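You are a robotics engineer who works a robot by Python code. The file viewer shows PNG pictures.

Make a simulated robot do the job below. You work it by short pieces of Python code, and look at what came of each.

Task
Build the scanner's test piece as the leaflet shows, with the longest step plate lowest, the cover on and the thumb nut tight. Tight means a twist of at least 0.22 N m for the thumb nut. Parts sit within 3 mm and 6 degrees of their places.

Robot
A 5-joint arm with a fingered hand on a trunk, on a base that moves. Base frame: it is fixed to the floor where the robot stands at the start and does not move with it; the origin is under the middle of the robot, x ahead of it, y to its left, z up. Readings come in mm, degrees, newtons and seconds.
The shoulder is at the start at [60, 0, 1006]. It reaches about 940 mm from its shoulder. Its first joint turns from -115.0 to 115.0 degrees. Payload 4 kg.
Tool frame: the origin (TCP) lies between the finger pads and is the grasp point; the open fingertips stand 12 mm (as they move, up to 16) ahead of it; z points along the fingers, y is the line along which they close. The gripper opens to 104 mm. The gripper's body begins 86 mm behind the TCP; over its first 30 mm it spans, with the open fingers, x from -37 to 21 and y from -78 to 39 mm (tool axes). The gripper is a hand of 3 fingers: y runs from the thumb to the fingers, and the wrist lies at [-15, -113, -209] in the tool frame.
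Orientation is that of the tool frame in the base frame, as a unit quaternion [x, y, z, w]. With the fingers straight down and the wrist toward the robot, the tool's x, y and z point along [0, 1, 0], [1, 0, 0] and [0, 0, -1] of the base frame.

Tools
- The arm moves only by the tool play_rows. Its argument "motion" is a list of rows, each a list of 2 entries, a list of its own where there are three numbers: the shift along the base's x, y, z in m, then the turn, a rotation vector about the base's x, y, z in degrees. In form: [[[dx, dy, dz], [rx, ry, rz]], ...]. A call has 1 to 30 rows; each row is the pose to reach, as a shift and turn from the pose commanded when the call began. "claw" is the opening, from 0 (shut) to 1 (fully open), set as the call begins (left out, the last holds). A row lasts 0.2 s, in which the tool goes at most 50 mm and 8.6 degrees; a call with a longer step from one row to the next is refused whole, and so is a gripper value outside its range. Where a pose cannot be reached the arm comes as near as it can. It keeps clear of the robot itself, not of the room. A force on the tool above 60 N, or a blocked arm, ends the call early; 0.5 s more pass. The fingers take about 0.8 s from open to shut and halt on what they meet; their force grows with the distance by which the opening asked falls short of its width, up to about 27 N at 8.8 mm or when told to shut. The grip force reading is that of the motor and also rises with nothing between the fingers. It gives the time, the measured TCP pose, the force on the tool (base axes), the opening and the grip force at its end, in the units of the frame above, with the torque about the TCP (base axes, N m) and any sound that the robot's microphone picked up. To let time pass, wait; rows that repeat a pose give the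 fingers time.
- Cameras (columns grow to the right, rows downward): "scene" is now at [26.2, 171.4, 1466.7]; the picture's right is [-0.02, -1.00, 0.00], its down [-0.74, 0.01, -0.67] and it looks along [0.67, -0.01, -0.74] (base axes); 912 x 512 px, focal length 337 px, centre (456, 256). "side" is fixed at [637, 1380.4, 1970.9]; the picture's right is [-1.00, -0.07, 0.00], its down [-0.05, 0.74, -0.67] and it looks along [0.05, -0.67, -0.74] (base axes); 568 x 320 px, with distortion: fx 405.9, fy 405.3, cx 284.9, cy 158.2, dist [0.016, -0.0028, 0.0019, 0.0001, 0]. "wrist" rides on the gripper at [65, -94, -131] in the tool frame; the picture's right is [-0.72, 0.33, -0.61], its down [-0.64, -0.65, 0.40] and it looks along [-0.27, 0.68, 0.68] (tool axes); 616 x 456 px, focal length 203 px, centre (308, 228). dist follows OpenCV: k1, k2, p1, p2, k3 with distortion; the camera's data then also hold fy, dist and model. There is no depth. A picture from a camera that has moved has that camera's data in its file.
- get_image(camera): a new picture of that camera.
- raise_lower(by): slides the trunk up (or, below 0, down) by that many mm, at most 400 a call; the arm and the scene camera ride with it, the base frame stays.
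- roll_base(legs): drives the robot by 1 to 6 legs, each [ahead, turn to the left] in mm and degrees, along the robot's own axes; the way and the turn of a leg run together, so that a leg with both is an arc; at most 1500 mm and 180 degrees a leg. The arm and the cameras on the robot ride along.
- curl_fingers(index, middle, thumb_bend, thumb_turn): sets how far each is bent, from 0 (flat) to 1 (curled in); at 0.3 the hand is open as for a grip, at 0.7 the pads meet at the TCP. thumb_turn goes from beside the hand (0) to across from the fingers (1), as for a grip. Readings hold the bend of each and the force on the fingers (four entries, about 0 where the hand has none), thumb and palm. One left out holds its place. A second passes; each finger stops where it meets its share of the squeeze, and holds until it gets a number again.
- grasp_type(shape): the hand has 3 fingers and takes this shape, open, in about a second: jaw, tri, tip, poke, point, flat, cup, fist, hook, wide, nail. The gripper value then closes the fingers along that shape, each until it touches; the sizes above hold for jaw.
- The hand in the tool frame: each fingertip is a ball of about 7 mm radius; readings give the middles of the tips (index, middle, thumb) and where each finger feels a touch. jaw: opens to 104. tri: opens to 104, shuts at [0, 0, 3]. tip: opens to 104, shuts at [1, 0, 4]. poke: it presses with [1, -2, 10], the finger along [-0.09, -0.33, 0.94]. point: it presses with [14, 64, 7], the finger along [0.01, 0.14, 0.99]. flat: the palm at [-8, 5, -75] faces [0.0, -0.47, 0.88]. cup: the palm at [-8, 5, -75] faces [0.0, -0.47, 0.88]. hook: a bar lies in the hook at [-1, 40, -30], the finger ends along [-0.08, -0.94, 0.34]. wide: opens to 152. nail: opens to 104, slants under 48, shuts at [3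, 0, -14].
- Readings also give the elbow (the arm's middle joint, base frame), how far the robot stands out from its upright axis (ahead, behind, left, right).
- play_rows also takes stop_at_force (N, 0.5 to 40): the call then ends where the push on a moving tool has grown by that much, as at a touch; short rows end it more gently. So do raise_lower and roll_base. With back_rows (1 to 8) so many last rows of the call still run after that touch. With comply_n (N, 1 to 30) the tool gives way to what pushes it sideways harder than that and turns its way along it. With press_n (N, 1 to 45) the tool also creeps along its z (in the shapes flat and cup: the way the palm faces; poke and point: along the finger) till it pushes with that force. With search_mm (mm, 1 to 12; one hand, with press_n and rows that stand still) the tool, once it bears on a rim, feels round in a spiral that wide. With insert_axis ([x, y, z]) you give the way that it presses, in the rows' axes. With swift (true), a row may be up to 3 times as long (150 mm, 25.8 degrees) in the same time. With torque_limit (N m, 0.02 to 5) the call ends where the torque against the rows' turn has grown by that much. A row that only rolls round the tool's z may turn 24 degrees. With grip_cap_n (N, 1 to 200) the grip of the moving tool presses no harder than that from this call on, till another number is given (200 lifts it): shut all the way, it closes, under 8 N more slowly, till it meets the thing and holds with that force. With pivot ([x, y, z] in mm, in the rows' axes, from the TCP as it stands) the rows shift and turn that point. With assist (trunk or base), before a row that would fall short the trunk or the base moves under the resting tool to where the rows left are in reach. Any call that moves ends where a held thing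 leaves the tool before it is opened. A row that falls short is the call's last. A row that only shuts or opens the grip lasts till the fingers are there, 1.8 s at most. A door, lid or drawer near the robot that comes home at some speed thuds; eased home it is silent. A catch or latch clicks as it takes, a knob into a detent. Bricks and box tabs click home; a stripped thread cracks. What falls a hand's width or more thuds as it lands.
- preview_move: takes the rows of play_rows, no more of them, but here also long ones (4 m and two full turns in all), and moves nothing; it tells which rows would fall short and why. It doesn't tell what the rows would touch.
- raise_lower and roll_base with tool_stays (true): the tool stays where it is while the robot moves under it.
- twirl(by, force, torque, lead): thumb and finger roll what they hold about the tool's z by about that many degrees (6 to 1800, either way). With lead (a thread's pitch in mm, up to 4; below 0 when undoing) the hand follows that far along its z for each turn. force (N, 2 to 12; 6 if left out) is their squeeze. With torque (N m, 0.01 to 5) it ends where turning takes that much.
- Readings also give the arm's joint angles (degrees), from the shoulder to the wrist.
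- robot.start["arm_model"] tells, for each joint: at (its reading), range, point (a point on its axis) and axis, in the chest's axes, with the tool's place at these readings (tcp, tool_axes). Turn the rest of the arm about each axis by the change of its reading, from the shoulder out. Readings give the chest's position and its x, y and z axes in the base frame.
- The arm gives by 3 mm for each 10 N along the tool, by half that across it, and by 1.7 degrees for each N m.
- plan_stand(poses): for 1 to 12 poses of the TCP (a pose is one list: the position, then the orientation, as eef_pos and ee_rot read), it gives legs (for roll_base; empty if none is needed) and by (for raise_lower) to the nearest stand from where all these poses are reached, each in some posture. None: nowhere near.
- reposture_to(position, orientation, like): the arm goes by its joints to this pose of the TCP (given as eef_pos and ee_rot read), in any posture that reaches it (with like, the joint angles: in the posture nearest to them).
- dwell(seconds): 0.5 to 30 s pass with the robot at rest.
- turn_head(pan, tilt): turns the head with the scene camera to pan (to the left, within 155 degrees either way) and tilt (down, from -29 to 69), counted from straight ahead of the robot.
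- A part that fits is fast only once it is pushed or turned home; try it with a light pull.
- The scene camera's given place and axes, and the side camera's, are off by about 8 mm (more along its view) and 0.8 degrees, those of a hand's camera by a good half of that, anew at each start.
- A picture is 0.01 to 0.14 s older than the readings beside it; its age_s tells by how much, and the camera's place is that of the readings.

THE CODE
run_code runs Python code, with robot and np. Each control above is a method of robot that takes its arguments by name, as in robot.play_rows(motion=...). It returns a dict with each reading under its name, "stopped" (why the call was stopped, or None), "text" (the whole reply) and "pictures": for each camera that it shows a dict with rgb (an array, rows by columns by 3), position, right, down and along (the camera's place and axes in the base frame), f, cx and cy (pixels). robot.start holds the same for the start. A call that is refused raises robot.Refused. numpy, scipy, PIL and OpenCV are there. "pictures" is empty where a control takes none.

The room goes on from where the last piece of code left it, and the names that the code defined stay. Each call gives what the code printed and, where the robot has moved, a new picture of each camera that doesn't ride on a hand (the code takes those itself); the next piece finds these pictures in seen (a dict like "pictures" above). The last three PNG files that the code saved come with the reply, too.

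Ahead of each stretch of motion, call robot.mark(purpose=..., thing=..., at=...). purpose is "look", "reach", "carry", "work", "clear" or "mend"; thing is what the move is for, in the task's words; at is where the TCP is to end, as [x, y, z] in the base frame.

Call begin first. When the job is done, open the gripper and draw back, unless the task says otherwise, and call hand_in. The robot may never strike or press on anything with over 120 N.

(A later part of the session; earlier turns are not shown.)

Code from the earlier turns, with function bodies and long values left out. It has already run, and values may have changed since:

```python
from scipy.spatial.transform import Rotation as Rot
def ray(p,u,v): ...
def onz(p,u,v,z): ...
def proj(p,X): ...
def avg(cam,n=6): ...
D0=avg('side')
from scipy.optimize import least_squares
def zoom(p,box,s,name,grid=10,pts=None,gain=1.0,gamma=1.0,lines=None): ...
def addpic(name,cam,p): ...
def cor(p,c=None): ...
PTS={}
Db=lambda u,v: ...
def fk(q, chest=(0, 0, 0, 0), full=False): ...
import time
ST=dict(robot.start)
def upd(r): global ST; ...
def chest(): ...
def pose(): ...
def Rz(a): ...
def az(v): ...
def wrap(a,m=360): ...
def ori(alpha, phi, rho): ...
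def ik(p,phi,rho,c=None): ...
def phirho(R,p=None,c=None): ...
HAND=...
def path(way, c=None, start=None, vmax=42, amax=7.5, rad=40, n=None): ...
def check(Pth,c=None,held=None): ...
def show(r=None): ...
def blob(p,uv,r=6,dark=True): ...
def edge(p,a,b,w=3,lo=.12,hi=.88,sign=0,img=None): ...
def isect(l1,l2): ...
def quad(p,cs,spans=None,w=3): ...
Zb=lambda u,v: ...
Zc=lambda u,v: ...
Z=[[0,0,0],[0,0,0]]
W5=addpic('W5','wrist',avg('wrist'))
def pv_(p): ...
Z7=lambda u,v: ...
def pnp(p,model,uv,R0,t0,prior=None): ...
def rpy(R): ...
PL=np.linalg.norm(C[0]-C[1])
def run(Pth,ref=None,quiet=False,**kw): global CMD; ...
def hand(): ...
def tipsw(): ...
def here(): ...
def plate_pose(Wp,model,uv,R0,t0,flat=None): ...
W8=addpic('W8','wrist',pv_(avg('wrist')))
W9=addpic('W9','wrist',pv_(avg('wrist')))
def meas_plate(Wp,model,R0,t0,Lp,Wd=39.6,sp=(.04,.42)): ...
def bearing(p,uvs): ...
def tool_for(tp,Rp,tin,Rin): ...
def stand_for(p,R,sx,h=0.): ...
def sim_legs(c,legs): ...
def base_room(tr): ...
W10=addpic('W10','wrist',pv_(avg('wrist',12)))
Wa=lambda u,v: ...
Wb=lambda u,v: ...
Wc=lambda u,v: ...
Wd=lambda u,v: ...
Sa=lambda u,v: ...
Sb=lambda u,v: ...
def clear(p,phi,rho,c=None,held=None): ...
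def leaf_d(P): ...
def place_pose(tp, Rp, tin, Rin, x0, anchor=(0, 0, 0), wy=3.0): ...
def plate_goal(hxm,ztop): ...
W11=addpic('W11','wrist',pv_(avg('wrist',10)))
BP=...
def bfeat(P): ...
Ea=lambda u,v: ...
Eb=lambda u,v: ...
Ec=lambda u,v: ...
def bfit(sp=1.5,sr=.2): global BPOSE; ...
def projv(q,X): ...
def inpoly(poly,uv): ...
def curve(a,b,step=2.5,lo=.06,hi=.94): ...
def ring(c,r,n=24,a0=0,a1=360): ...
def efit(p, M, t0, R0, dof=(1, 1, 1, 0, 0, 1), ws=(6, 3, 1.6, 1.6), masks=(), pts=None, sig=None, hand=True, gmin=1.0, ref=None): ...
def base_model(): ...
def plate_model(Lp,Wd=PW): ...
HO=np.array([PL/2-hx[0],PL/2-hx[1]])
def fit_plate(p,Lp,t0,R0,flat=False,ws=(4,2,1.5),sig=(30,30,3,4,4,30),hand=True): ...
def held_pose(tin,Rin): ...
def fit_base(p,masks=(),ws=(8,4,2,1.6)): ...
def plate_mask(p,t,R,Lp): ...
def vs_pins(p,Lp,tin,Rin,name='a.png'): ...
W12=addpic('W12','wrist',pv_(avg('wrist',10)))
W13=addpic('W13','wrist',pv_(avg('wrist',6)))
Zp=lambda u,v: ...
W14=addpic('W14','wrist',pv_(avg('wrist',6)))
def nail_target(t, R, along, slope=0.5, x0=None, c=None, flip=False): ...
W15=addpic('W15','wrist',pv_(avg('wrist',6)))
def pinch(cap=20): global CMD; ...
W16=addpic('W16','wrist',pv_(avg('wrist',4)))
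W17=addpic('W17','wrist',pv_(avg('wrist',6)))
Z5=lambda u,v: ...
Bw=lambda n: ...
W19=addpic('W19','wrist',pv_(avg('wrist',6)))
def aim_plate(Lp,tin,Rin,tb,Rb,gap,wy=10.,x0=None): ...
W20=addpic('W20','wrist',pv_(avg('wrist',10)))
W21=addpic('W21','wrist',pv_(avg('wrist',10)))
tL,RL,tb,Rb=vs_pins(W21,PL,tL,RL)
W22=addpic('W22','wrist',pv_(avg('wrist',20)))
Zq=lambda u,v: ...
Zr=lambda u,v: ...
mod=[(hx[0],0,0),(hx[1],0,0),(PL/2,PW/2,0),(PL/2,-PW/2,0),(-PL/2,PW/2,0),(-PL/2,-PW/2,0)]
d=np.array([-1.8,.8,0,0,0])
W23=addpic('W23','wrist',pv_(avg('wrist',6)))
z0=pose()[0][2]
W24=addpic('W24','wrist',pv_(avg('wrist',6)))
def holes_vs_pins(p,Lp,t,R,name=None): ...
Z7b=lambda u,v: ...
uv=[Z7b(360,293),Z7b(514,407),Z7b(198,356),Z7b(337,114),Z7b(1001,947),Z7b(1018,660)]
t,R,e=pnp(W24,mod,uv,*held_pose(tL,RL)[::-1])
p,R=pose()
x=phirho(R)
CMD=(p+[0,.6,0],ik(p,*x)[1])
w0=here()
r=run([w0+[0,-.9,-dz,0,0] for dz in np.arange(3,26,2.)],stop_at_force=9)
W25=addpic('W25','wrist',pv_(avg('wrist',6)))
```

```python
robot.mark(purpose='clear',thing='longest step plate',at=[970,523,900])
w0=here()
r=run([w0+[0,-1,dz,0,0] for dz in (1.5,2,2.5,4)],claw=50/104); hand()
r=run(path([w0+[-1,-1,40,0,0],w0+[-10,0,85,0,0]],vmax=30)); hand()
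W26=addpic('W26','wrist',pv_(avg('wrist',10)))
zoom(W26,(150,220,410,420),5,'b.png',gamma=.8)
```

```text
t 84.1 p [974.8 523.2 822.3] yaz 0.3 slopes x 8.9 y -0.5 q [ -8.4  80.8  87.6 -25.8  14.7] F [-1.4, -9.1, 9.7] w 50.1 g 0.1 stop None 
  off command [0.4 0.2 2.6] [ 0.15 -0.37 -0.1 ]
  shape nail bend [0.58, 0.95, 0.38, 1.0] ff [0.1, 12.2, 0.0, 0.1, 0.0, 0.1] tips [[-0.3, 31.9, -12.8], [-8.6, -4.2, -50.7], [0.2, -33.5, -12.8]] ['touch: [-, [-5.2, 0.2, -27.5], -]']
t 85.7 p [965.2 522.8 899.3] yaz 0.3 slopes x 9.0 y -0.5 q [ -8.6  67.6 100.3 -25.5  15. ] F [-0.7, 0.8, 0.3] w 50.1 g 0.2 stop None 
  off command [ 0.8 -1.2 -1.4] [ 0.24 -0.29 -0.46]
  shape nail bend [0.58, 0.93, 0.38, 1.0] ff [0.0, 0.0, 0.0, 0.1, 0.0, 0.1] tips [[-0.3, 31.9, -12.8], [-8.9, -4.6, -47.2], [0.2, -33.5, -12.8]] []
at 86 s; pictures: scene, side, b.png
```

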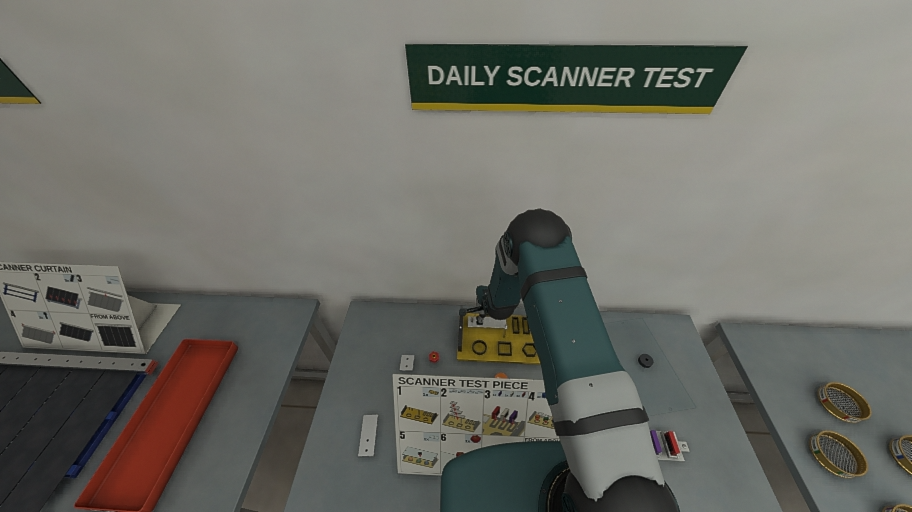

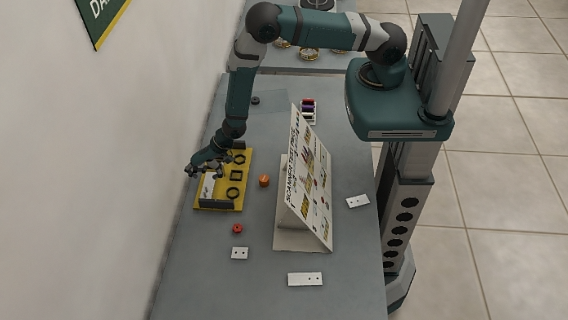

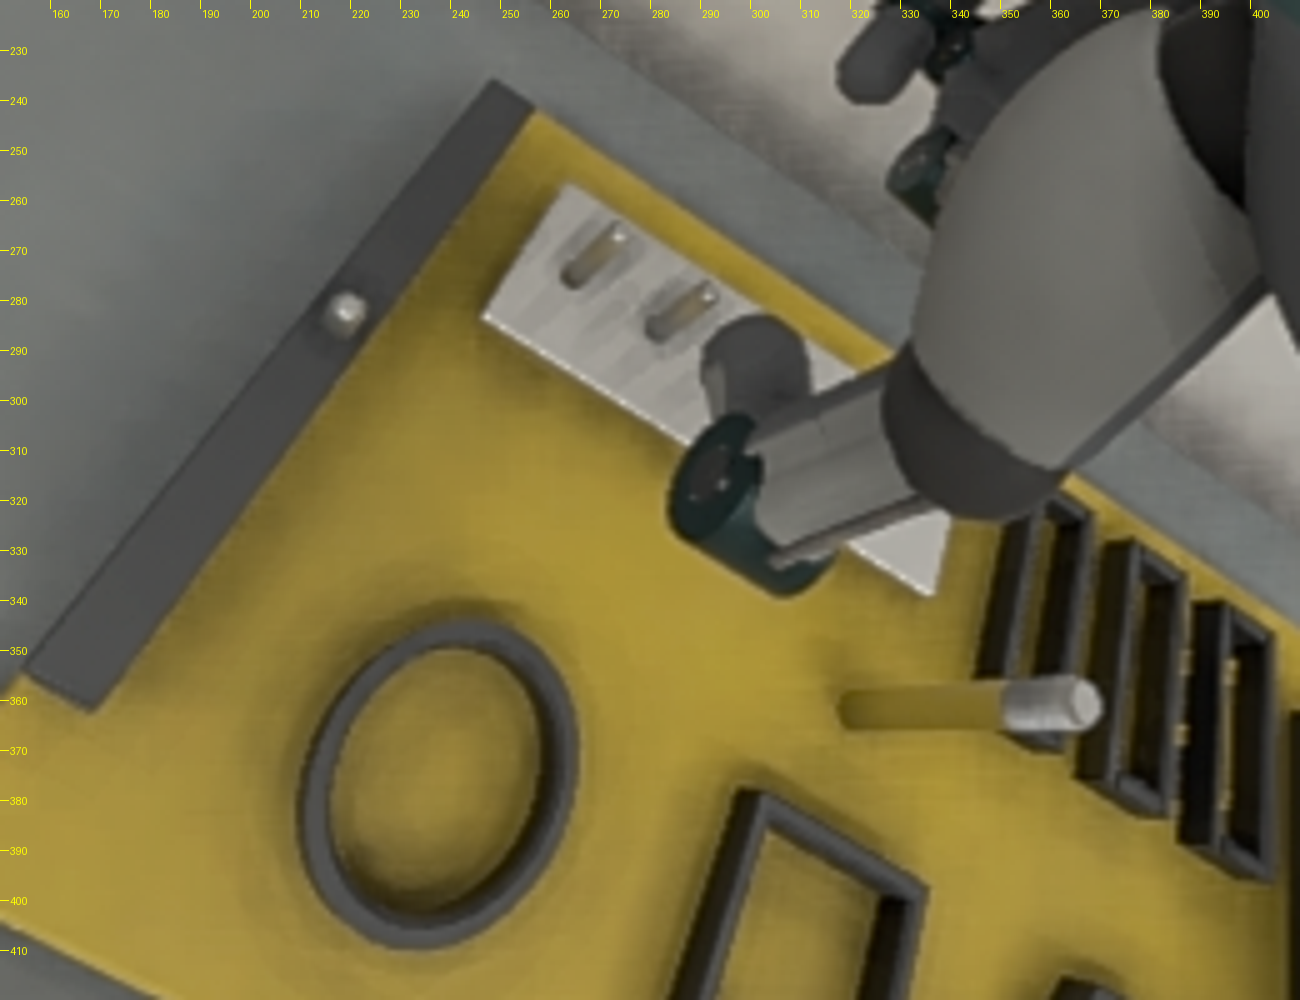

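```python
Z5=lambda u,v:np.array((150+u/5,220+v/5))
tb,Rb,eb,_=fit_base(W26); print(tb,az(Rb[:,0]),eb)
uv=[Z5(575,275),Z5(660,329),Z5(480,318),Z5(567,182),Z5(934,598)]
t,R,e=pnp(W26,mod[:5],uv,Rz(90),np.array([975,489,821.])); print(t,rpy(R),e, 'above base',t[2]-tb[2])
q=cor(W26); F=bfeat(BP)
for n,u in (('pin1',Z5(618,234)),('pin2',Z5(709,294))):
    o,d=ray(q,*u); P0=tb+Rb@F[n]; k=((P0-o)[:2]@d[:2])/(d[:2]@d[:2]); print(n,o+k*d-tb-Rb@F[n+'0'])
for u,m in zip(uv,mod):
    Pm=Rb.T@(onz(q,*u,tb[2]+8)-tb); print(m,Pm)
S4=addpic('S4','scene',avg('scene',8)); D4=addpic('D4','side',avg('side',8))
zoom(D4,(185,135,285,275),8,'a.png',gamma=.8)
print(PTS['2nd hole1'],PTS['2nd hole2'],PTS['P4h1'],PTS['P4h2'],onz(cor(D0),*Db(764,123),808),onz(cor(D0),*Db(827,109),808))
for uv in (Db(704,94),Db(904,36),Db(955,124),Db(750,184),Db(127,830),Db(464,819),Db(478,950),Db(130,960)): print(onz(cor(D0),*uv,808))
for uv in (Wc(1213,264),Wc(1308,353),Wc(1216,540),Wc(1112,441)): print(onz(cor(W10),*uv,808))
```

```text
[926.33 432.94 814.25] -0.48823862794840567 (0.24, 195)
[973.48 488.87 824.43] [90.51  0.53 -0.35] [-0.21  0.11 -0.33  0.08  0.27  0.02  0.16 -0.22  0.09 -0.01] above base 10.175124156579727
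pin1 [ 0.1   0.35 33.96]
pin2 [ 0.    0.   34.44]
(np.float64(50.77546330892606), 0, 0) [ 47.34 106.6    8.  ]
(np.float64(26.82974896502753), 0, 0) [47.72 82.25  8.  ]
(np.float64(63.73062811752041), np.float64(19.794393089075474), 0) [ 26.69 119.77   8.  ]
(np.float64(63.73062811752041), np.float64(-19.794393089075474), 0) [ 66.65 120.2    8.  ]
(np.float64(-63.73062811752041), np.float64(19.794393089075474), 0) [28.53 -8.56  8.  ]
[576.46 813.94 808.26] [600.51 816.46 808.26] [836.41 741.78 808.24] [812.36 740.85 808.23] [461.09 522.63 808.  ] [438.75 515.12 808.  ]
[481.61 511.35 808.  ]
[409.6  481.03 808.  ]
[394.44 518.75 808.  ]
[467.09 549.06 808.  ]
[667.69 802.65 808.  ]
[564.73 792.36 808.  ]
[560.36 834.33 808.  ]
[664.25 844.22 808.  ]
[799.68 721.81 808.  ]
[798.84 761.79 808.  ]
[850.24 761.74 808.  ]
[850.55 720.94 808.  ]
at 86 s; pictures: a.png
```

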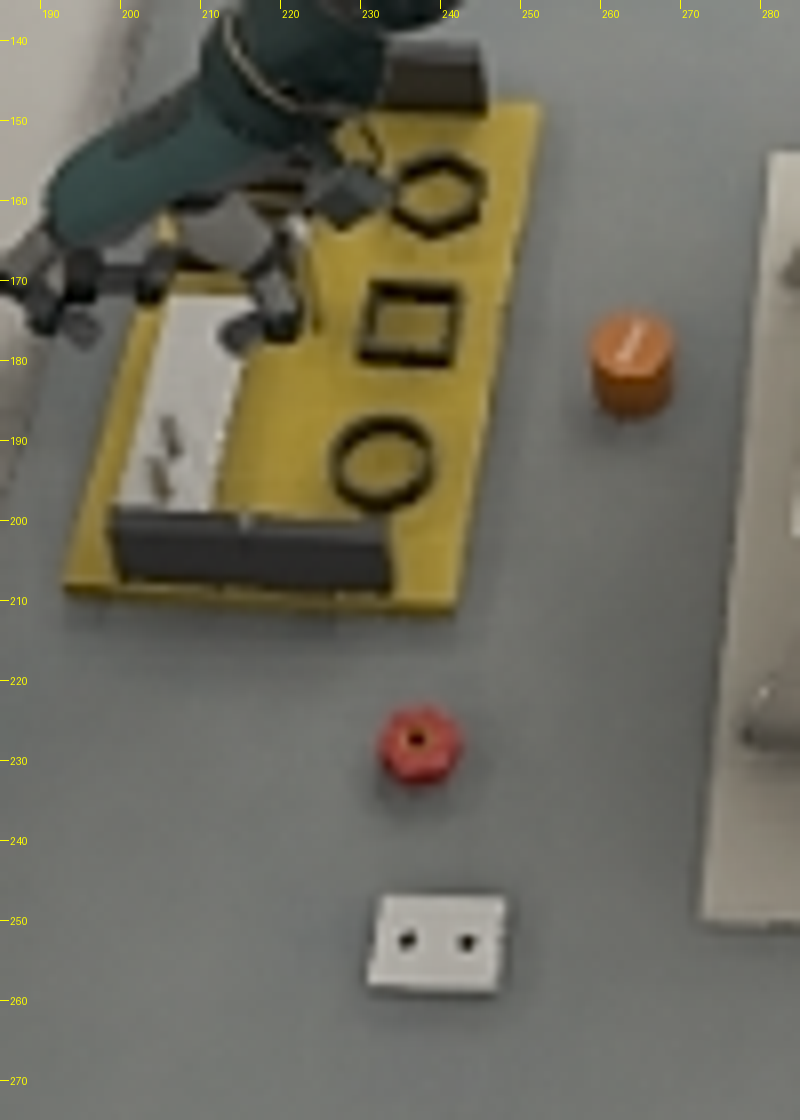

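```python
from scipy.optimize import minimize
PW=40.0; HO=np.array([13.1,37.25]); PL=128.9
def plate_model(Lp,Wd=None):
    Wd=PW if Wd is None else Wd
    c=[(-Lp/2,Wd/2,0),(Lp/2,Wd/2,0),(Lp/2,-Wd/2,0),(-Lp/2,-Wd/2,0)]; return np.vstack([curve(c[i],c[(i+1)%4],1.5,.03,.97) for i in range(4)]),np.array(c)
def room(w,c=None,held=None,zmin=None):
    # least room to leaflet and robot, for free flight
    c=chest() if c is None else c; p=np.array(w[:3]); q,R,al,ok=ik(p,w[3],w[4],c); _,_,pts=fk(q,c,True)
    segs=[(pts[1],pts[2],48),(pts[2],pts[3],42)]+[(p+R@np.array(a,float),p+R@np.array(b,float),r) for n,a,b,r in HAND]+[(p+R@np.array(a,float),p+R@np.array(b,float),r) for a,b,r in (held or [])]
    k=np.linspace(0,1,14)[:,None]; P=np.vstack([a+k*(b-a) for a,b,r in segs]); rr=np.repeat([r for a,b,r in segs],14)
    Q=(P[14:]-np.array(c[:3]))@Rz(c[3]); dc=np.linalg.norm(np.maximum(0,np.maximum(np.array([-200,-135,-215])-Q,Q-np.array([175,215,-85]))),axis=1)-rr[14:]
    return min((leaf_d(P)-rr).min(),dc.min(),(1085-P[:,0]-rr).min())-(0 if ok else 60)
def fly(a,b,via,held=None,c=None,want=30,zmin=900):
    a=np.array(a,float); b=np.array(b,float); n=len(via); k=np.linspace(0,1,n+2)[1:-1,None]; O=a[3:]+(b[3:]-a[3:])*k
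    def W(x): return np.vstack([a,np.c_[x.reshape(-1,3),O],b])
    def cost(x):
        w=W(x); S=np.vstack([np.linspace(w[i],w[i+1],7)[1:] for i in range(n+1)])[:-1]; rm=np.array([room(s,c,held) for s in S])
        d=np.diff(w[:,:3],axis=0); L=np.linalg.norm(d,axis=1)
        return L.sum()+.0005*(L**2).sum()+.25*np.sum(np.maximum(0,want-rm)**2)+.5*np.sum(np.maximum(0,zmin-w[1:-1,2])**2)
    s=minimize(cost,np.ravel(via).astype(float),method='Powell',options=dict(maxiter=4,xtol=2,ftol=1e-2)); return [w for w in W(s.x)[1:]]
t2p=np.array([614.3,818.4,808]); R2p=Rz(185.6); L2p=104.
wG=nail_target(t2p,R2p,21,x0=(148,-35)); print(wG,ik(wG[:3],*wG[3:])[2],np.degrees(np.arcsin(ik(wG[:3],*wG[3:])[1][2,0])),clear(wG[:3],*wG[3:]))
wHov=wG+[0,0,55,0,0]
t_=time.time(); way=fly(here(),wHov+[0,0,25,0,0],[(850,720,950),(700,840,950)]); print(np.array(way),time.time()-t_)
Pth=path(way+[wHov],rad=[90,90,20]); check(Pth); print([round(room(w)) for w in Pth])
for g in ((593,816),(570,830),(553,836),(540,840)): print(g,clear(np.array([*g,795.]),142,14))
```

```text
[596.8  817.36 795.38 137.33 -33.52] 69.43006566663526 -21.978442276344413 (10, 'wrist', True)
[[789.46 840.49 994.26 141.07  -1.4 ]
 [696.42 847.3  947.15 139.2  -17.46]
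 [596.8  817.36 875.38 137.33 -33.52]] 1.8588755130767822
rows 17 all reachable True least room (26, 'thumb') at [597.72 817.64 869.08 137.35 -33.37] end q [-65.85  74.19 111.87 -48.73 -33.52]
[61, 77, 98, 81, 61, 41, 27, 31, 43, 49, 40, 28, 29, 34, 33, 26, 26]
(593, 816) (-8, 'wrist', True)
(570, 830) (14, 'wrist', True)
(553, 836) (27, 'wrist', True)
(540, 840) (31, 'palm_tab', True)
at 86 s; pictures: none, as the robot has not moved
```

```python
wG=nail_target(t2p,R2p,23,x0=(138,-33)); wHov=wG+[-6,3,50,0,0]
Pth=path([here()+[-10,20,35,0,0]]+way[:2]+[wHov+[0,5,35,0,0],wHov],rad=[30,90,70,25]); check(Pth)
robot.mark(purpose='reach',thing='second step plate',at=list(wG[:3]))
r=run(Pth,claw=54/104)
W27=addpic('W27','wrist',pv_(avg('wrist',8))); q=cor(W27)
zoom(W27,(0,0,616,456),2,'a.png',grid=50,lines=[projv(q,plate_model(L2p)[1]@R2p.T+t2p)],pts=[proj(q,PTS[n]) for n in ('leaf BL','P4h1','P4h2','nut')])
```

```text
rows 18 all reachable True least room (28, 'wrist') at [697.06 843.89 946.09 139.26 -17.04] end q [-66.87  75.   111.16 -48.74 -33.25]
t 90.5 p [590.5 820.8 844.6] yaz 96.1 slopes x -21.7 y 0.7 q [-66.6  75.2 111.  -48.9 -33.2] F [0.5, 0.3, 0.5] w 53.5 g 0.0 stop None 
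  off command [ 1.72  0.64 -0.77] [ 0.19  0.06 -0.32]
at 91 s; pictures: scene, side, a.png
```

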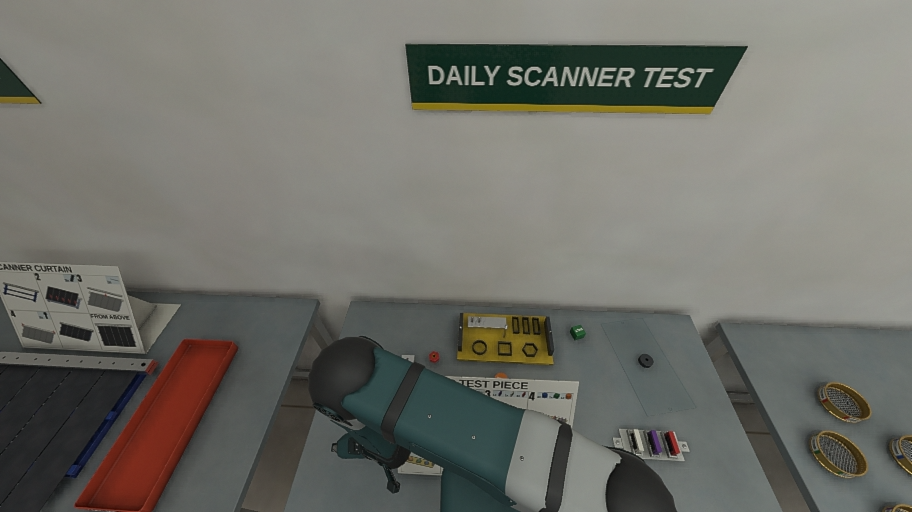

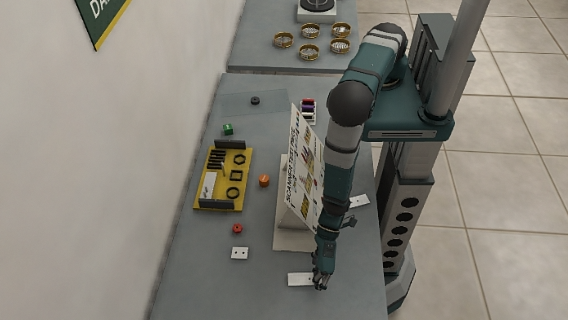

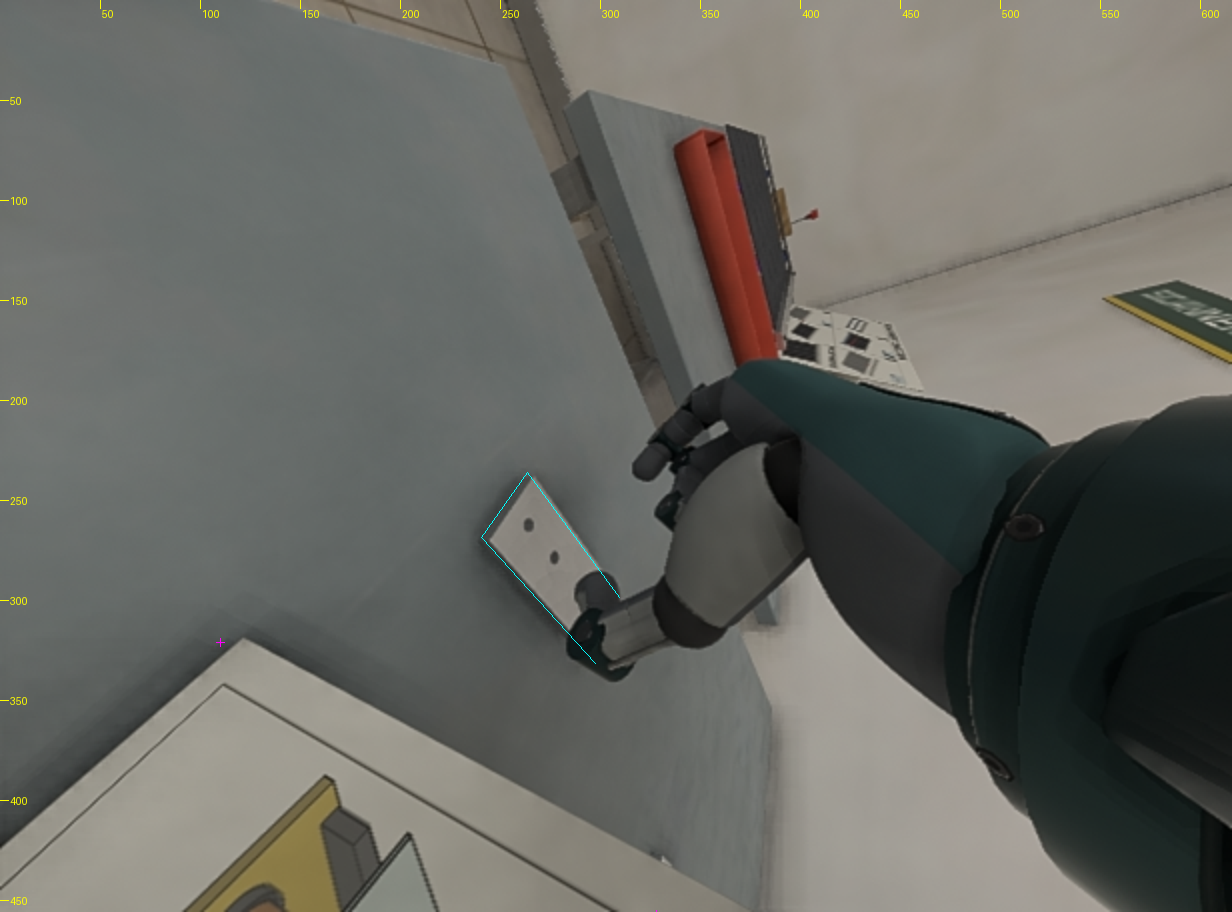

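```python
S5=addpic('S5','scene',avg('scene',10))
q=cor(W27); hs=[blob(W27,u,6)[0] for u in ((264.3,262.3),(277.2,278.8))]; H=np.array([onz(q,*h,808) for h in hs]); print(H,np.linalg.norm(H[0]-H[1]),az(H[0]-H[1]))
R=Rz(az(H[0]-H[1])); t=H.mean(0)-R@[L2p/2-HO.mean(),0,0]
t,R,e,E=fit_plate(W27,L2p,t,R,flat=True,ws=(2.5,1.5)); print(t,rpy(R),e); t2p,R2p=t,R
zoom(W27,(225,220,325,330),10,'a.png',gamma=.8,pts=E[::2])
wG=nail_target(t2p,R2p,23,x0=(138,-33),slope=0); print(wG,clear(wG[:3],*wG[3:]))
if e[0]<.4 and np.linalg.norm(wG[:2]-here()[:2])<15:
    r=run(path([wG+[0,0,30,0,0],wG+[0,0,12,0,0]],vmax=22,rad=10))
    r=run([wG+[0,0,dz,0,0] for dz in (9,6,4,2,0,-2,-4)],stop_at_force=2.5); hand(); print(tipsw())
    W28=addpic('W28','wrist',pv_(avg('wrist',6)))
    t,R,e,E=fit_plate(W28,L2p,t2p,R2p,flat=True); print(t,rpy(R),e,[R.T@(x-t) for x in tipsw()])
    zoom(W28,(230,180,450,400),5,'b.png',gamma=.8,pts=E[::3])
zoom(S5,(450,305,610,375),8,'c.png',gamma=.8)
```

```text
[[579.59 816.69 808.  ]
 [603.62 818.84 808.  ]] 24.124213118318774 -174.89791758336062
[618.23 820.13 808.  ] [-174.71    0.      0.  ] (0.16, 105)
[598.68 818.92 795.35 137.95 -33.33] (10, 'wrist', True)
t 91.7 p [600.4 818.8 806.5] yaz 95.3 slopes x -21.7 y 0.2 q [-65.5  81.5 104.7 -48.4 -33.6] F [0.1, -0.6, 0.5] w 53.5 g 0.1 stop None 
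  off command [ 1.72 -0.12 -0.85] [ 0.16 -0.1   0.01]
t 93.2 p [600.  820.2 801.1] yaz 95.3 slopes x -21.7 y 0.3 q [-65.6  82.6 103.5 -48.4 -33.5] F [-1.6, -0.1, 2.5] w 54.0 g 0.1 stop stopped in row 5: the force on the tool changed by as much as was asked; the commanded pose now lies on the row's line, as far along as the tool got 
  off command [1.32 1.28 0.  ] [ 0.28 -0.09  0.04]
  shape nail bend [0.55, 0.93, 0.38, 1.0] ff [1.5, 0.1, 0.1, 0.1, 1.5, 0.0] tips [[0.2, 34.0, -9.6], [-8.9, -4.6, -47.2], [-0.6, -34.5, -10.9]] ['touch: [[3.0, 32.5, -0.7], -, [5.5, -34.0, -1.0]]']
[[593.14 853.67 810.1 ]
 [591.29 814.55 848.22]
 [599.73 785.48 811.29]]
[618.37 818.51 808.  ] [-174.78    0.      0.  ] (0.07, 84) [array([ 21.93, -37.31,   2.1 ]), array([27.32,  1.48, 40.22]), array([21.56, 31.2 ,  3.29])]
at 93 s; pictures: scene, side, a.png, b.png, c.png
```

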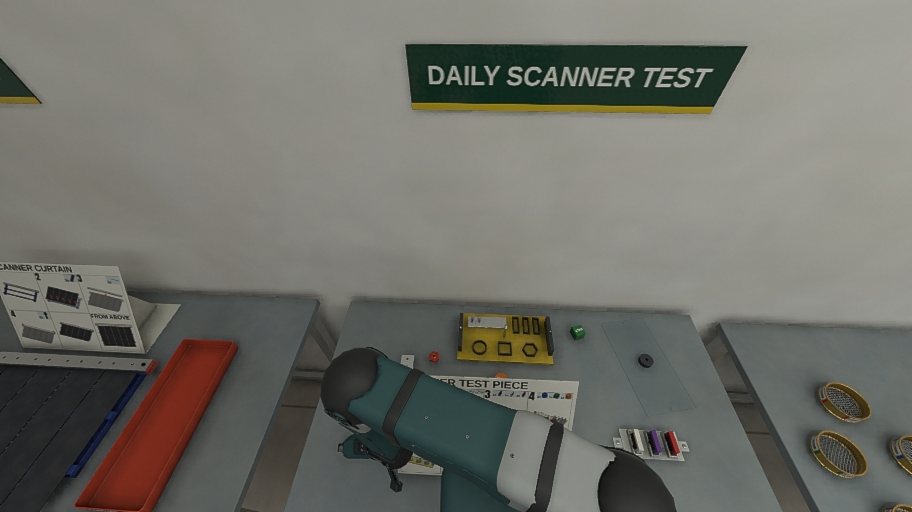

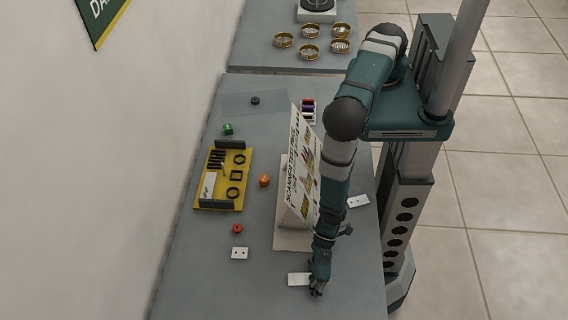

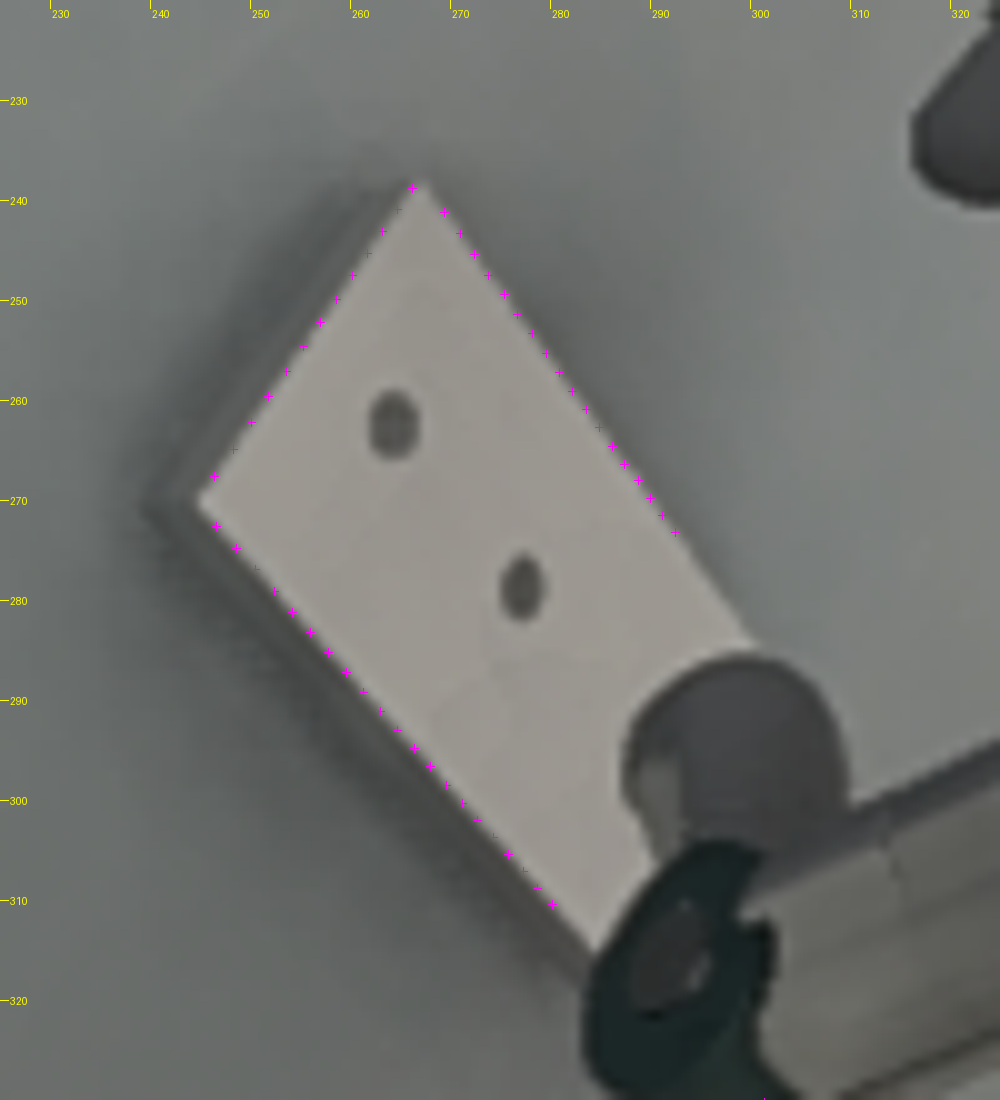

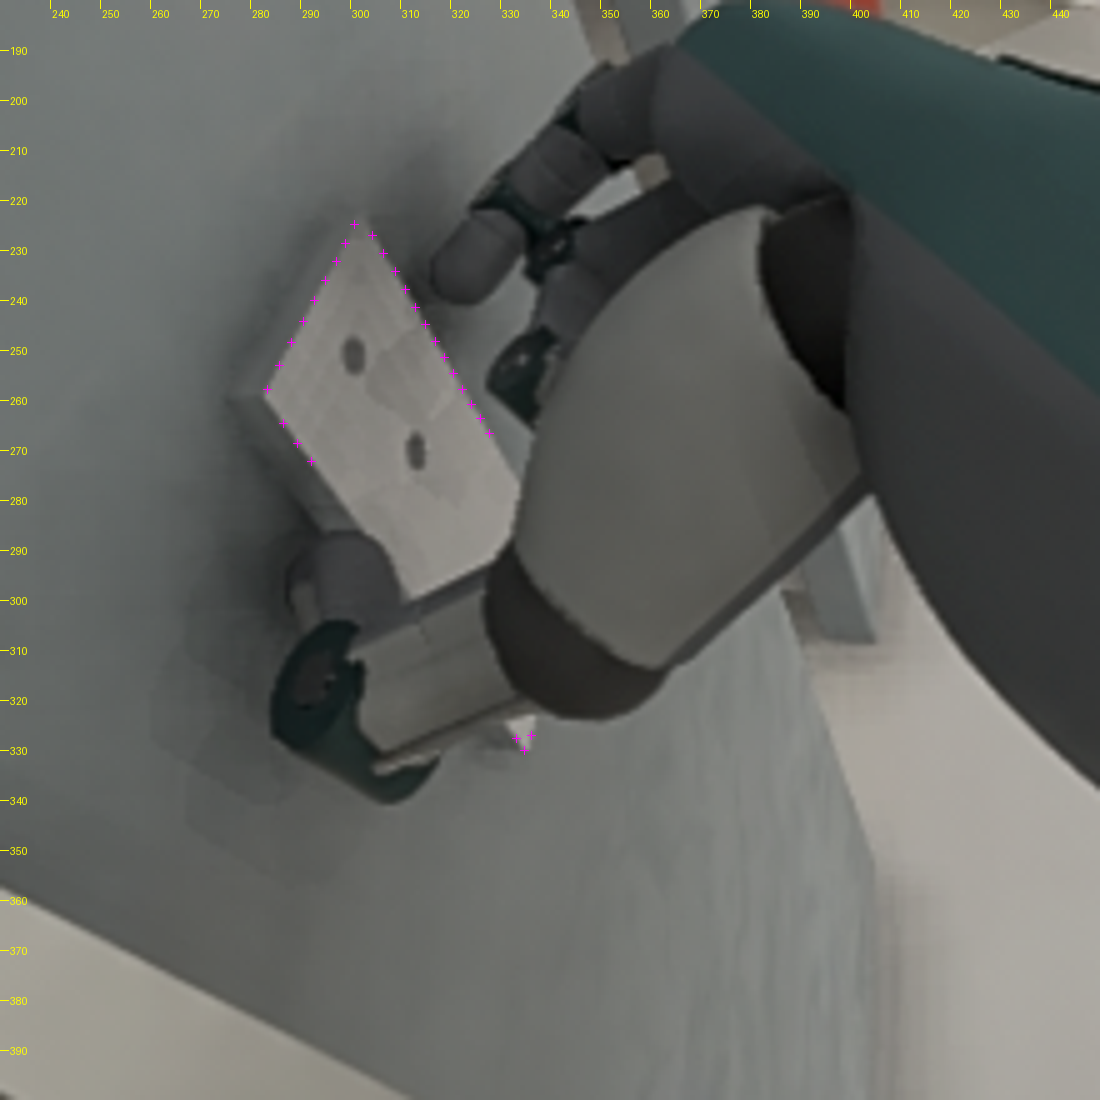

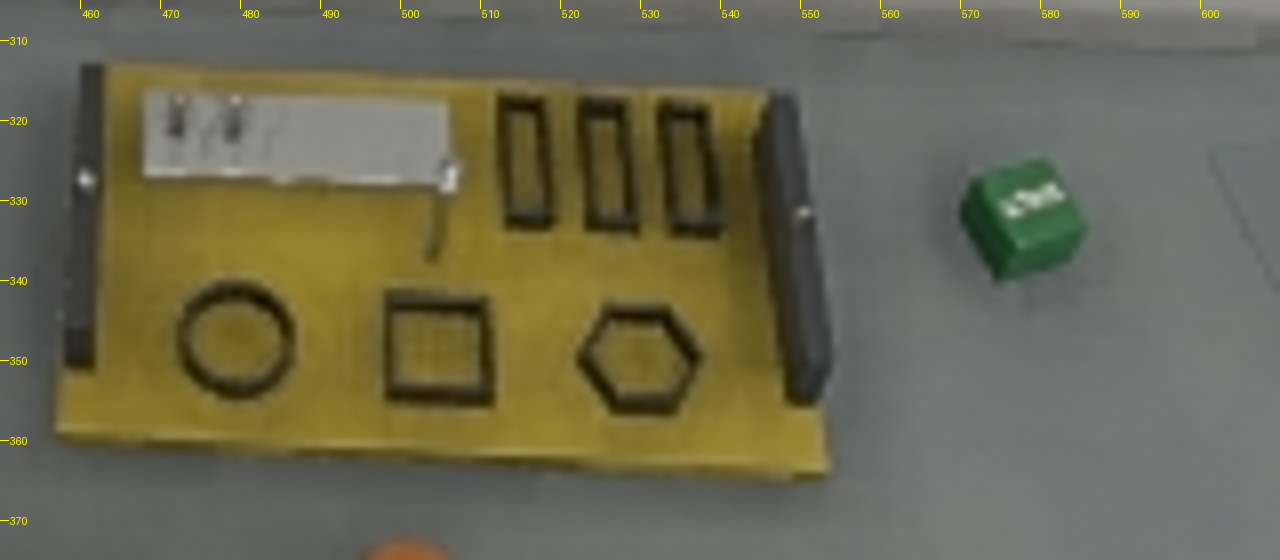

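```python
def pinch(cap=20,first=True):
    global CMD
    if first: r=upd(robot.play_rows(motion=[Z]*4,claw=46/104,press_n=3,insert_axis=[0,0,-1]))
    r=upd(robot.play_rows(motion=[Z]*5,claw=0,grip_cap_n=cap,press_n=3,insert_axis=[0,0,-1])); show(); hand(); print(tipsw())
    CMD=(np.r_[CMD[0][:2],pose()[0][2]-.9],CMD[1])
def level_phi(rho,slope=0.,flip=False):
    return least_squares(lambda f:[ori(0,f[0],rho)[2,1]-np.sin(np.radians(slope))],[217 if flip else 143]).x[0]
def swivel(to_xy,rho1,n,z0=None,flip=False):
    w0=here(); R0_=CMD[1]; g0=w0[:3]+R0_@[0,0,-9.5]; low=lambda R:-5.0*abs(R[2,2])+5.5*abs(R[2,0]); zt=w0[2]-low(R0_); out=[]
    for k in np.linspace(0,1,n+1)[1:]:
        s=k*k*(3-2*k)*.6+.4*k; rho=w0[4]+(rho1-w0[4])*s; phi=level_phi(rho,0,flip); g=g0[:2]+(np.array(to_xy)-g0[:2])*min(1,s*1.25); p=np.r_[g,795]
        for _ in range(2): R=ik(p,phi,rho)[1]; p=np.r_[g-(R@[0,0,-9.5])[:2],zt+low(R)]
        out.append(np.r_[p,phi,rho])
    return np.array(out)
pinch(8)
W29=addpic('W29','wrist',pv_(avg('wrist',4)))
t,R,e,E=fit_plate(W29,L2p,t,R,flat=True); pt,Rt=pose(); g=pt+Rt@[0,0,-9.5]; along2=(R.T@(g-t))[0]; print(t,rpy(R),e,'pinch at',R.T@(g-t))
Pth=swivel((548,838),14.2,12); print(Pth[[0,5,-1]]); ok,rm=check(Pth)
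if ok and rm>5 and 30<ST['width']<40:
    robot.mark(purpose='work',thing='second step plate',at=list(Pth[-1][:3]))
    r=run(Pth,press_n=2.5,insert_axis=[0,0,-1]); hand(); CMD=(np.r_[CMD[0][:2],pose()[0][2]-.8],CMD[1])
    W30=addpic('W30','wrist',pv_(avg('wrist',6))); pt,Rt=pose(); R=Rz(az(Rt[:,1])+90); t=pt+Rt@[0,0,-9.5]-R@[along2,0,0]; t[2]=808
    t,R,e,E=fit_plate(W30,L2p,t,R,ws=(6,3,1.5)); print(t,rpy(R),e,'pinch at',R.T@(pt+Rt@[0,0,-9.5]-t))
    zoom(W30,(230,180,450,400),5,'b.png',gamma=.8,pts=E[::3])
```

```text
t 97.3 p [600.3 818.6 796.5] yaz 95.3 slopes x -21.7 y 0.2 q [-65.5  83.2 103.  -48.4 -33.5] F [0.4, -0.8, 3.5] w 35.2 g 8.2 stop None 
  shape nail bend [0.69, 1.0, 0.46, 1.0] ff [7.2, 0.0, 0.0, 0.0, 8.3, 0.1] tips [[2.2, 23.6, -14.4], [-9.0, -3.1, -58.1], [1.7, -25.9, -15.1]] ['touch: [[0.9, 19.1, -12.0], -, [-1.3, -20.5, -8.3]]']
[[590.79 841.39 809.13]
 [587.53 814.15 853.8 ]
 [595.55 792.11 809.83]]
[615.63 823.13 808.  ] [-175.43    0.      0.  ] (0.11, 56) pinch at [19.15  3.36 -2.67]
[[595.78 819.91 795.41 138.63 -31.17]
 [566.64 830.54 793.8  142.61  -9.56]
 [546.75 838.69 794.11 142.14  14.2 ]]
rows 12 all reachable True least room (13, 'wrist') at [595.78 819.91 795.41 138.63 -31.17] end q [-68.77  82.72 101.55 -42.12  14.2 ]
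t 100.1 p [548.  839.5 797. ] yaz 61.3 slopes x 8.4 y 0.1 q [-68.6  82.5 101.8 -42.2  13.8] F [0.0, -0.7, 3.3] w 34.7 g 7.8 stop None 
  off command [1.25 0.81 2.89] [-0.03 -0.24  0.26]
  shape nail bend [0.68, 1.0, 0.47, 1.0] ff [8.3, 0.1, 0.0, 0.1, 8.3, 0.1] tips [[2.2, 23.6, -14.4], [-8.1, -3.5, -58.8], [1.8, -26.2, -15.2]] ['touch: [[-1.7, 19.8, -10.7], -, [-1.0, -20.2, -8.1]]']
[567.75 831.82 806.15] [151.62   0.64  -0.9 ] (0.05, 68) pinch at [19.64  2.65  0.07]
at 100 s; pictures: scene, side, b.png
```

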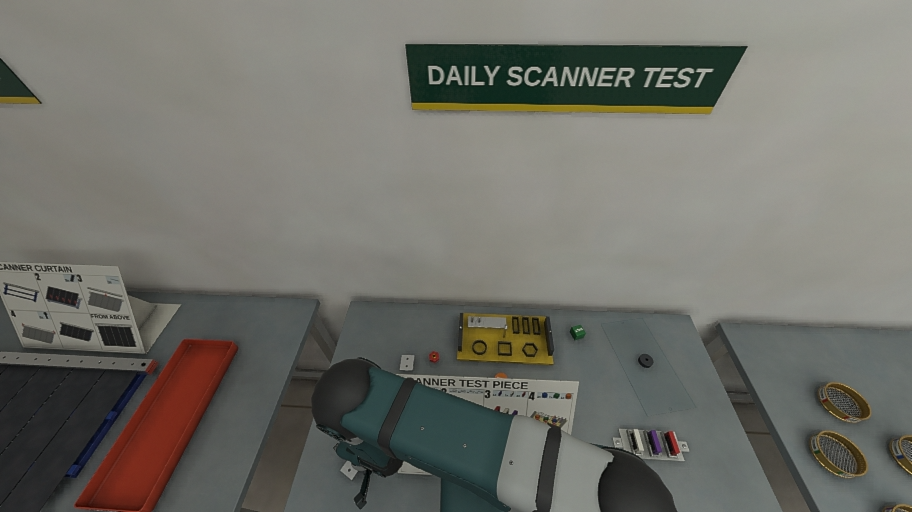

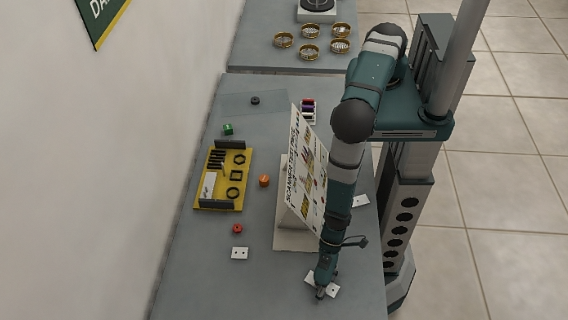

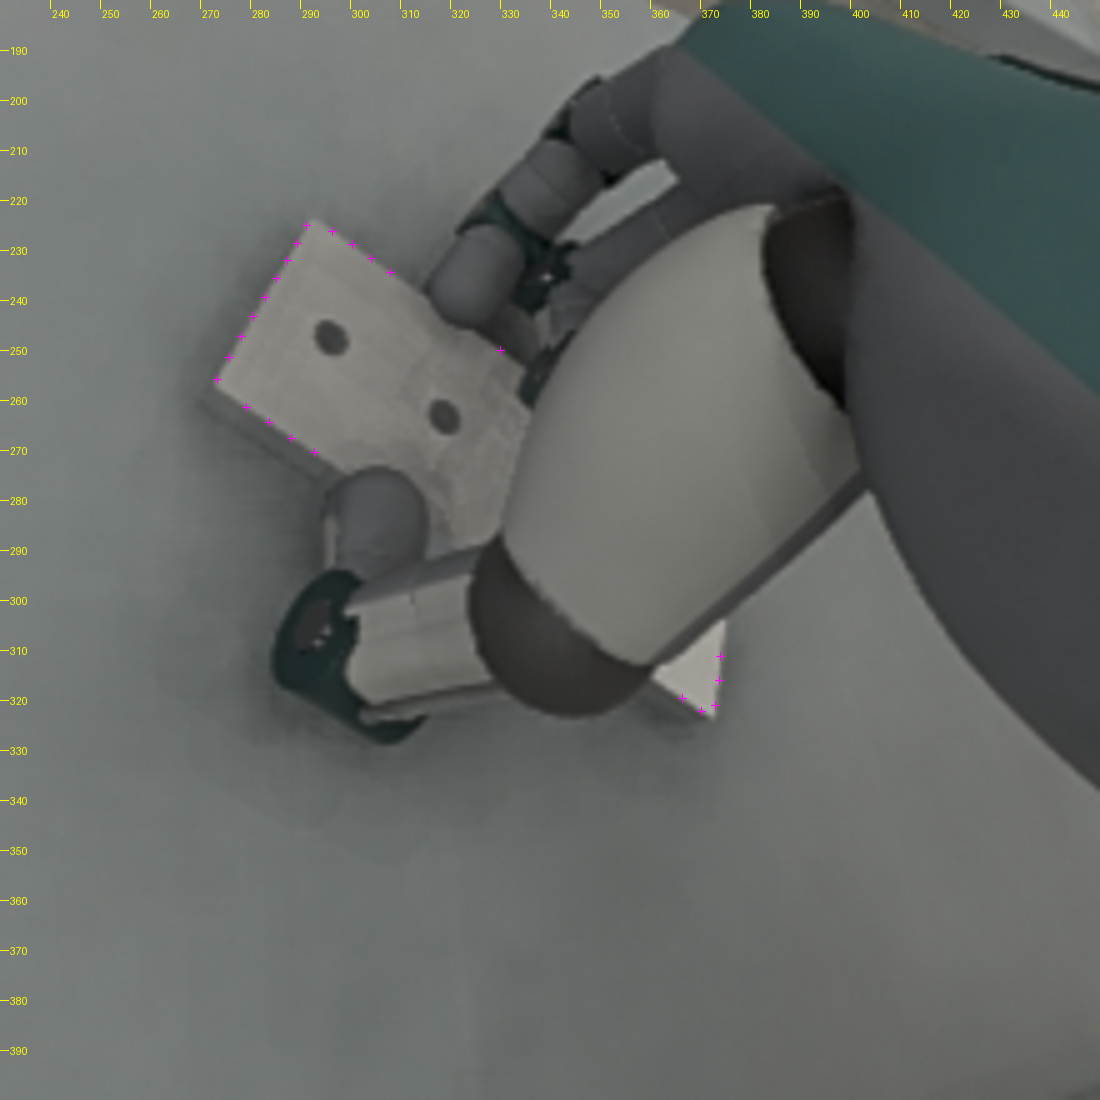

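```python
camR=lambda p:np.array([p['right'],p['down'],p['along']],float).T
Ws=[W5,W8,W9,W10,W11,W12,W13,W14,W15,W16,W17,W19,W20,W21,W22,W24,W26,W27,W28,W30]
RCT=Rot.from_matrix([w['tool'][1].T@camR(w) for w in Ws]).mean().as_matrix(); TCT=np.mean([w['tool'][1].T@(w['position']-w['tool'][0]) for w in Ws],0); print(TCT,np.std([w['tool'][1].T@(w['position']-w['tool'][0]) for w in Ws],0))
def toolcam(p):
    R=Rot.from_matrix(camR(p)).as_matrix()@RCT.T; return np.array(p['position'])-R@TCT,R
def to_tool(p,t,R):
    pt,Rt=toolcam(p); return Rt.T@(t-pt),Rt.T@R
def from_tool(p,tin,Rin):
    pt,Rt=toolcam(p); return pt+Rt@tin,Rt@Rin
NW=[30]
def wpic(n=8):
    NW[0]+=1; return addpic('W%d'%NW[0],'wrist',pv_(avg('wrist',n)))
def vs_pins(p,Lp,tin,Rin,name='a.png',ws=(6,3,1.5)):
    t0,R0=from_tool(p,tin,Rin); t,R,e,E=fit_plate(p,Lp,t0,R0,ws=ws,sig=(3,3,3,8,3,5)); tb,Rb,eb,Eb_=fit_base(p,[plate_mask(p,t,R,Lp)]); F=bfeat(BP)
    pins=np.array([tb+Rb@F[n] for n in('pin1','pin2')]); hb=np.array([t+R@[Lp/2-h,0,-8] for h in HO]); d=pins-hb
    print('plate',t,rpy(R),e,'base',tb,round(az(Rb[:,0]),2),eb); print('pin top - hole bottom',d.ravel(),'yaw off',round(wrap(az(Rb[:,1])-az(R[:,0])),2))
    zoom(p,(150,180,440,400),4.5,name,grid=0,gamma=.75,pts=list(E[::3])+list(Eb_[::2])+list(projv(cor(p),np.array([tb+Rb@F[n] for n in('pin1','pin2','pin10','pin20')]))))
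    return (*to_tool(p,t,R),d)
t2,R2=to_tool(W30,t,R); print(t2,t2+R2@[along2,0,0])
TB=np.array([926.3,433.3,814.]); RB=Rz(-.45)
wA=aim_plate(L2p,t2,R2,TB,RB,9,wy=4); held2=[((33,0,-10),(-72,0,-10),22)]
w0=here(); way=fly(w0+[-5,3,70,0,0],wA+[0,15,55,0,0],[(690,860,960),(810,830,990)],held2); print(np.array(way))
Pth=path([w0+[0,0,15,0,0],w0+[-5,3,70,0,0]]+way+[wA+[0,0,12,0,0],wA],rad=[7,50,90,90,35,6]); ok,rm=check(Pth,held=held2)
if ok and rm>14:
    r=upd(robot.play_rows(motion=[Z]*2,claw=0,grip_cap_n=20)); show(); hand()
    robot.mark(purpose='carry',thing='second step plate',at=list(wA[:3]-[0,0,28]))
    r=run(np.vstack([[w0+[0,0,4,0,0]],Pth,Pth[-1:]])); hand()
    t2,R2,d=vs_pins(wpic(),L2p,t2,R2)
```

```text
[  65.32  -93.86 -131.29] [0.78 1.15 0.91]
[-19.96   1.67 -13.58] [ -0.98   1.54 -10.97]
aim [973.29 522.   855.16 142.79  15.96] left over yaw, pitch, roll [0.08 1.73 0.1 ]
[[711.21 859.38 960.29 142.36  14.79]
 [813.15 748.73 976.2  142.57  15.37]
 [973.29 537.   910.16 142.79  15.96]]
rows 19 all reachable True least room (19, 'fing_wall') at [973.29 524.14 873.31 142.79  15.96] end q [ -8.36  75.11  93.15 -25.46  15.96]
t 101.6 p [547.6 839.6 797.1] yaz 61.3 slopes x 8.5 y 0.2 q [-68.7  82.5 101.8 -42.3  13.8] F [1.5, -0.5, 2.3] w 34.7 g 14.9 stop None 
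  shape nail bend [0.68, 1.0, 0.47, 1.0] ff [9.9, 0.0, 0.0, 0.1, 9.4, 0.0] tips [[2.2, 23.6, -14.4], [-9.4, -2.6, -57.5], [1.8, -26.2, -15.2]] ['touch: [[-1.3, 19.3, -10.2], -, [-1.4, -20.0, -9.7]]']
t 106.1 p [973.1 521.9 855.6] yaz -0.8 slopes x 9.6 y -0.8 q [ -8.4  75.5  92.8 -25.7  16. ] F [-0.2, -0.9, -1.2] w 33.4 g 19.7 stop None 
  off command [-0.19 -0.1   0.44] [ 0.08 -0.05 -0.09]
  shape nail bend [0.69, 1.0, 0.47, 1.0] ff [15.8, 0.0, 0.0, 0.1, 15.6, 0.0] tips [[2.5, 24.2, -13.4], [-8.8, -2.1, -59.1], [1.9, -26.4, -14.6]] ['touch: [[-2.3, 20.0, -7.9], -, [-1.5, -20.5, -8.1]]']
plate [973.5  501.4  861.22] [89.23  7.56  0.38] (0.08, 67) base [925.74 432.9  813.79] -0.44 (0.24, 140)
pin top - hole bottom [ 0.52 -2.33 -9.59  0.66 -2.34 -6.42] yaw off 0.33
at 106 s; pictures: scene, side, a.png
```

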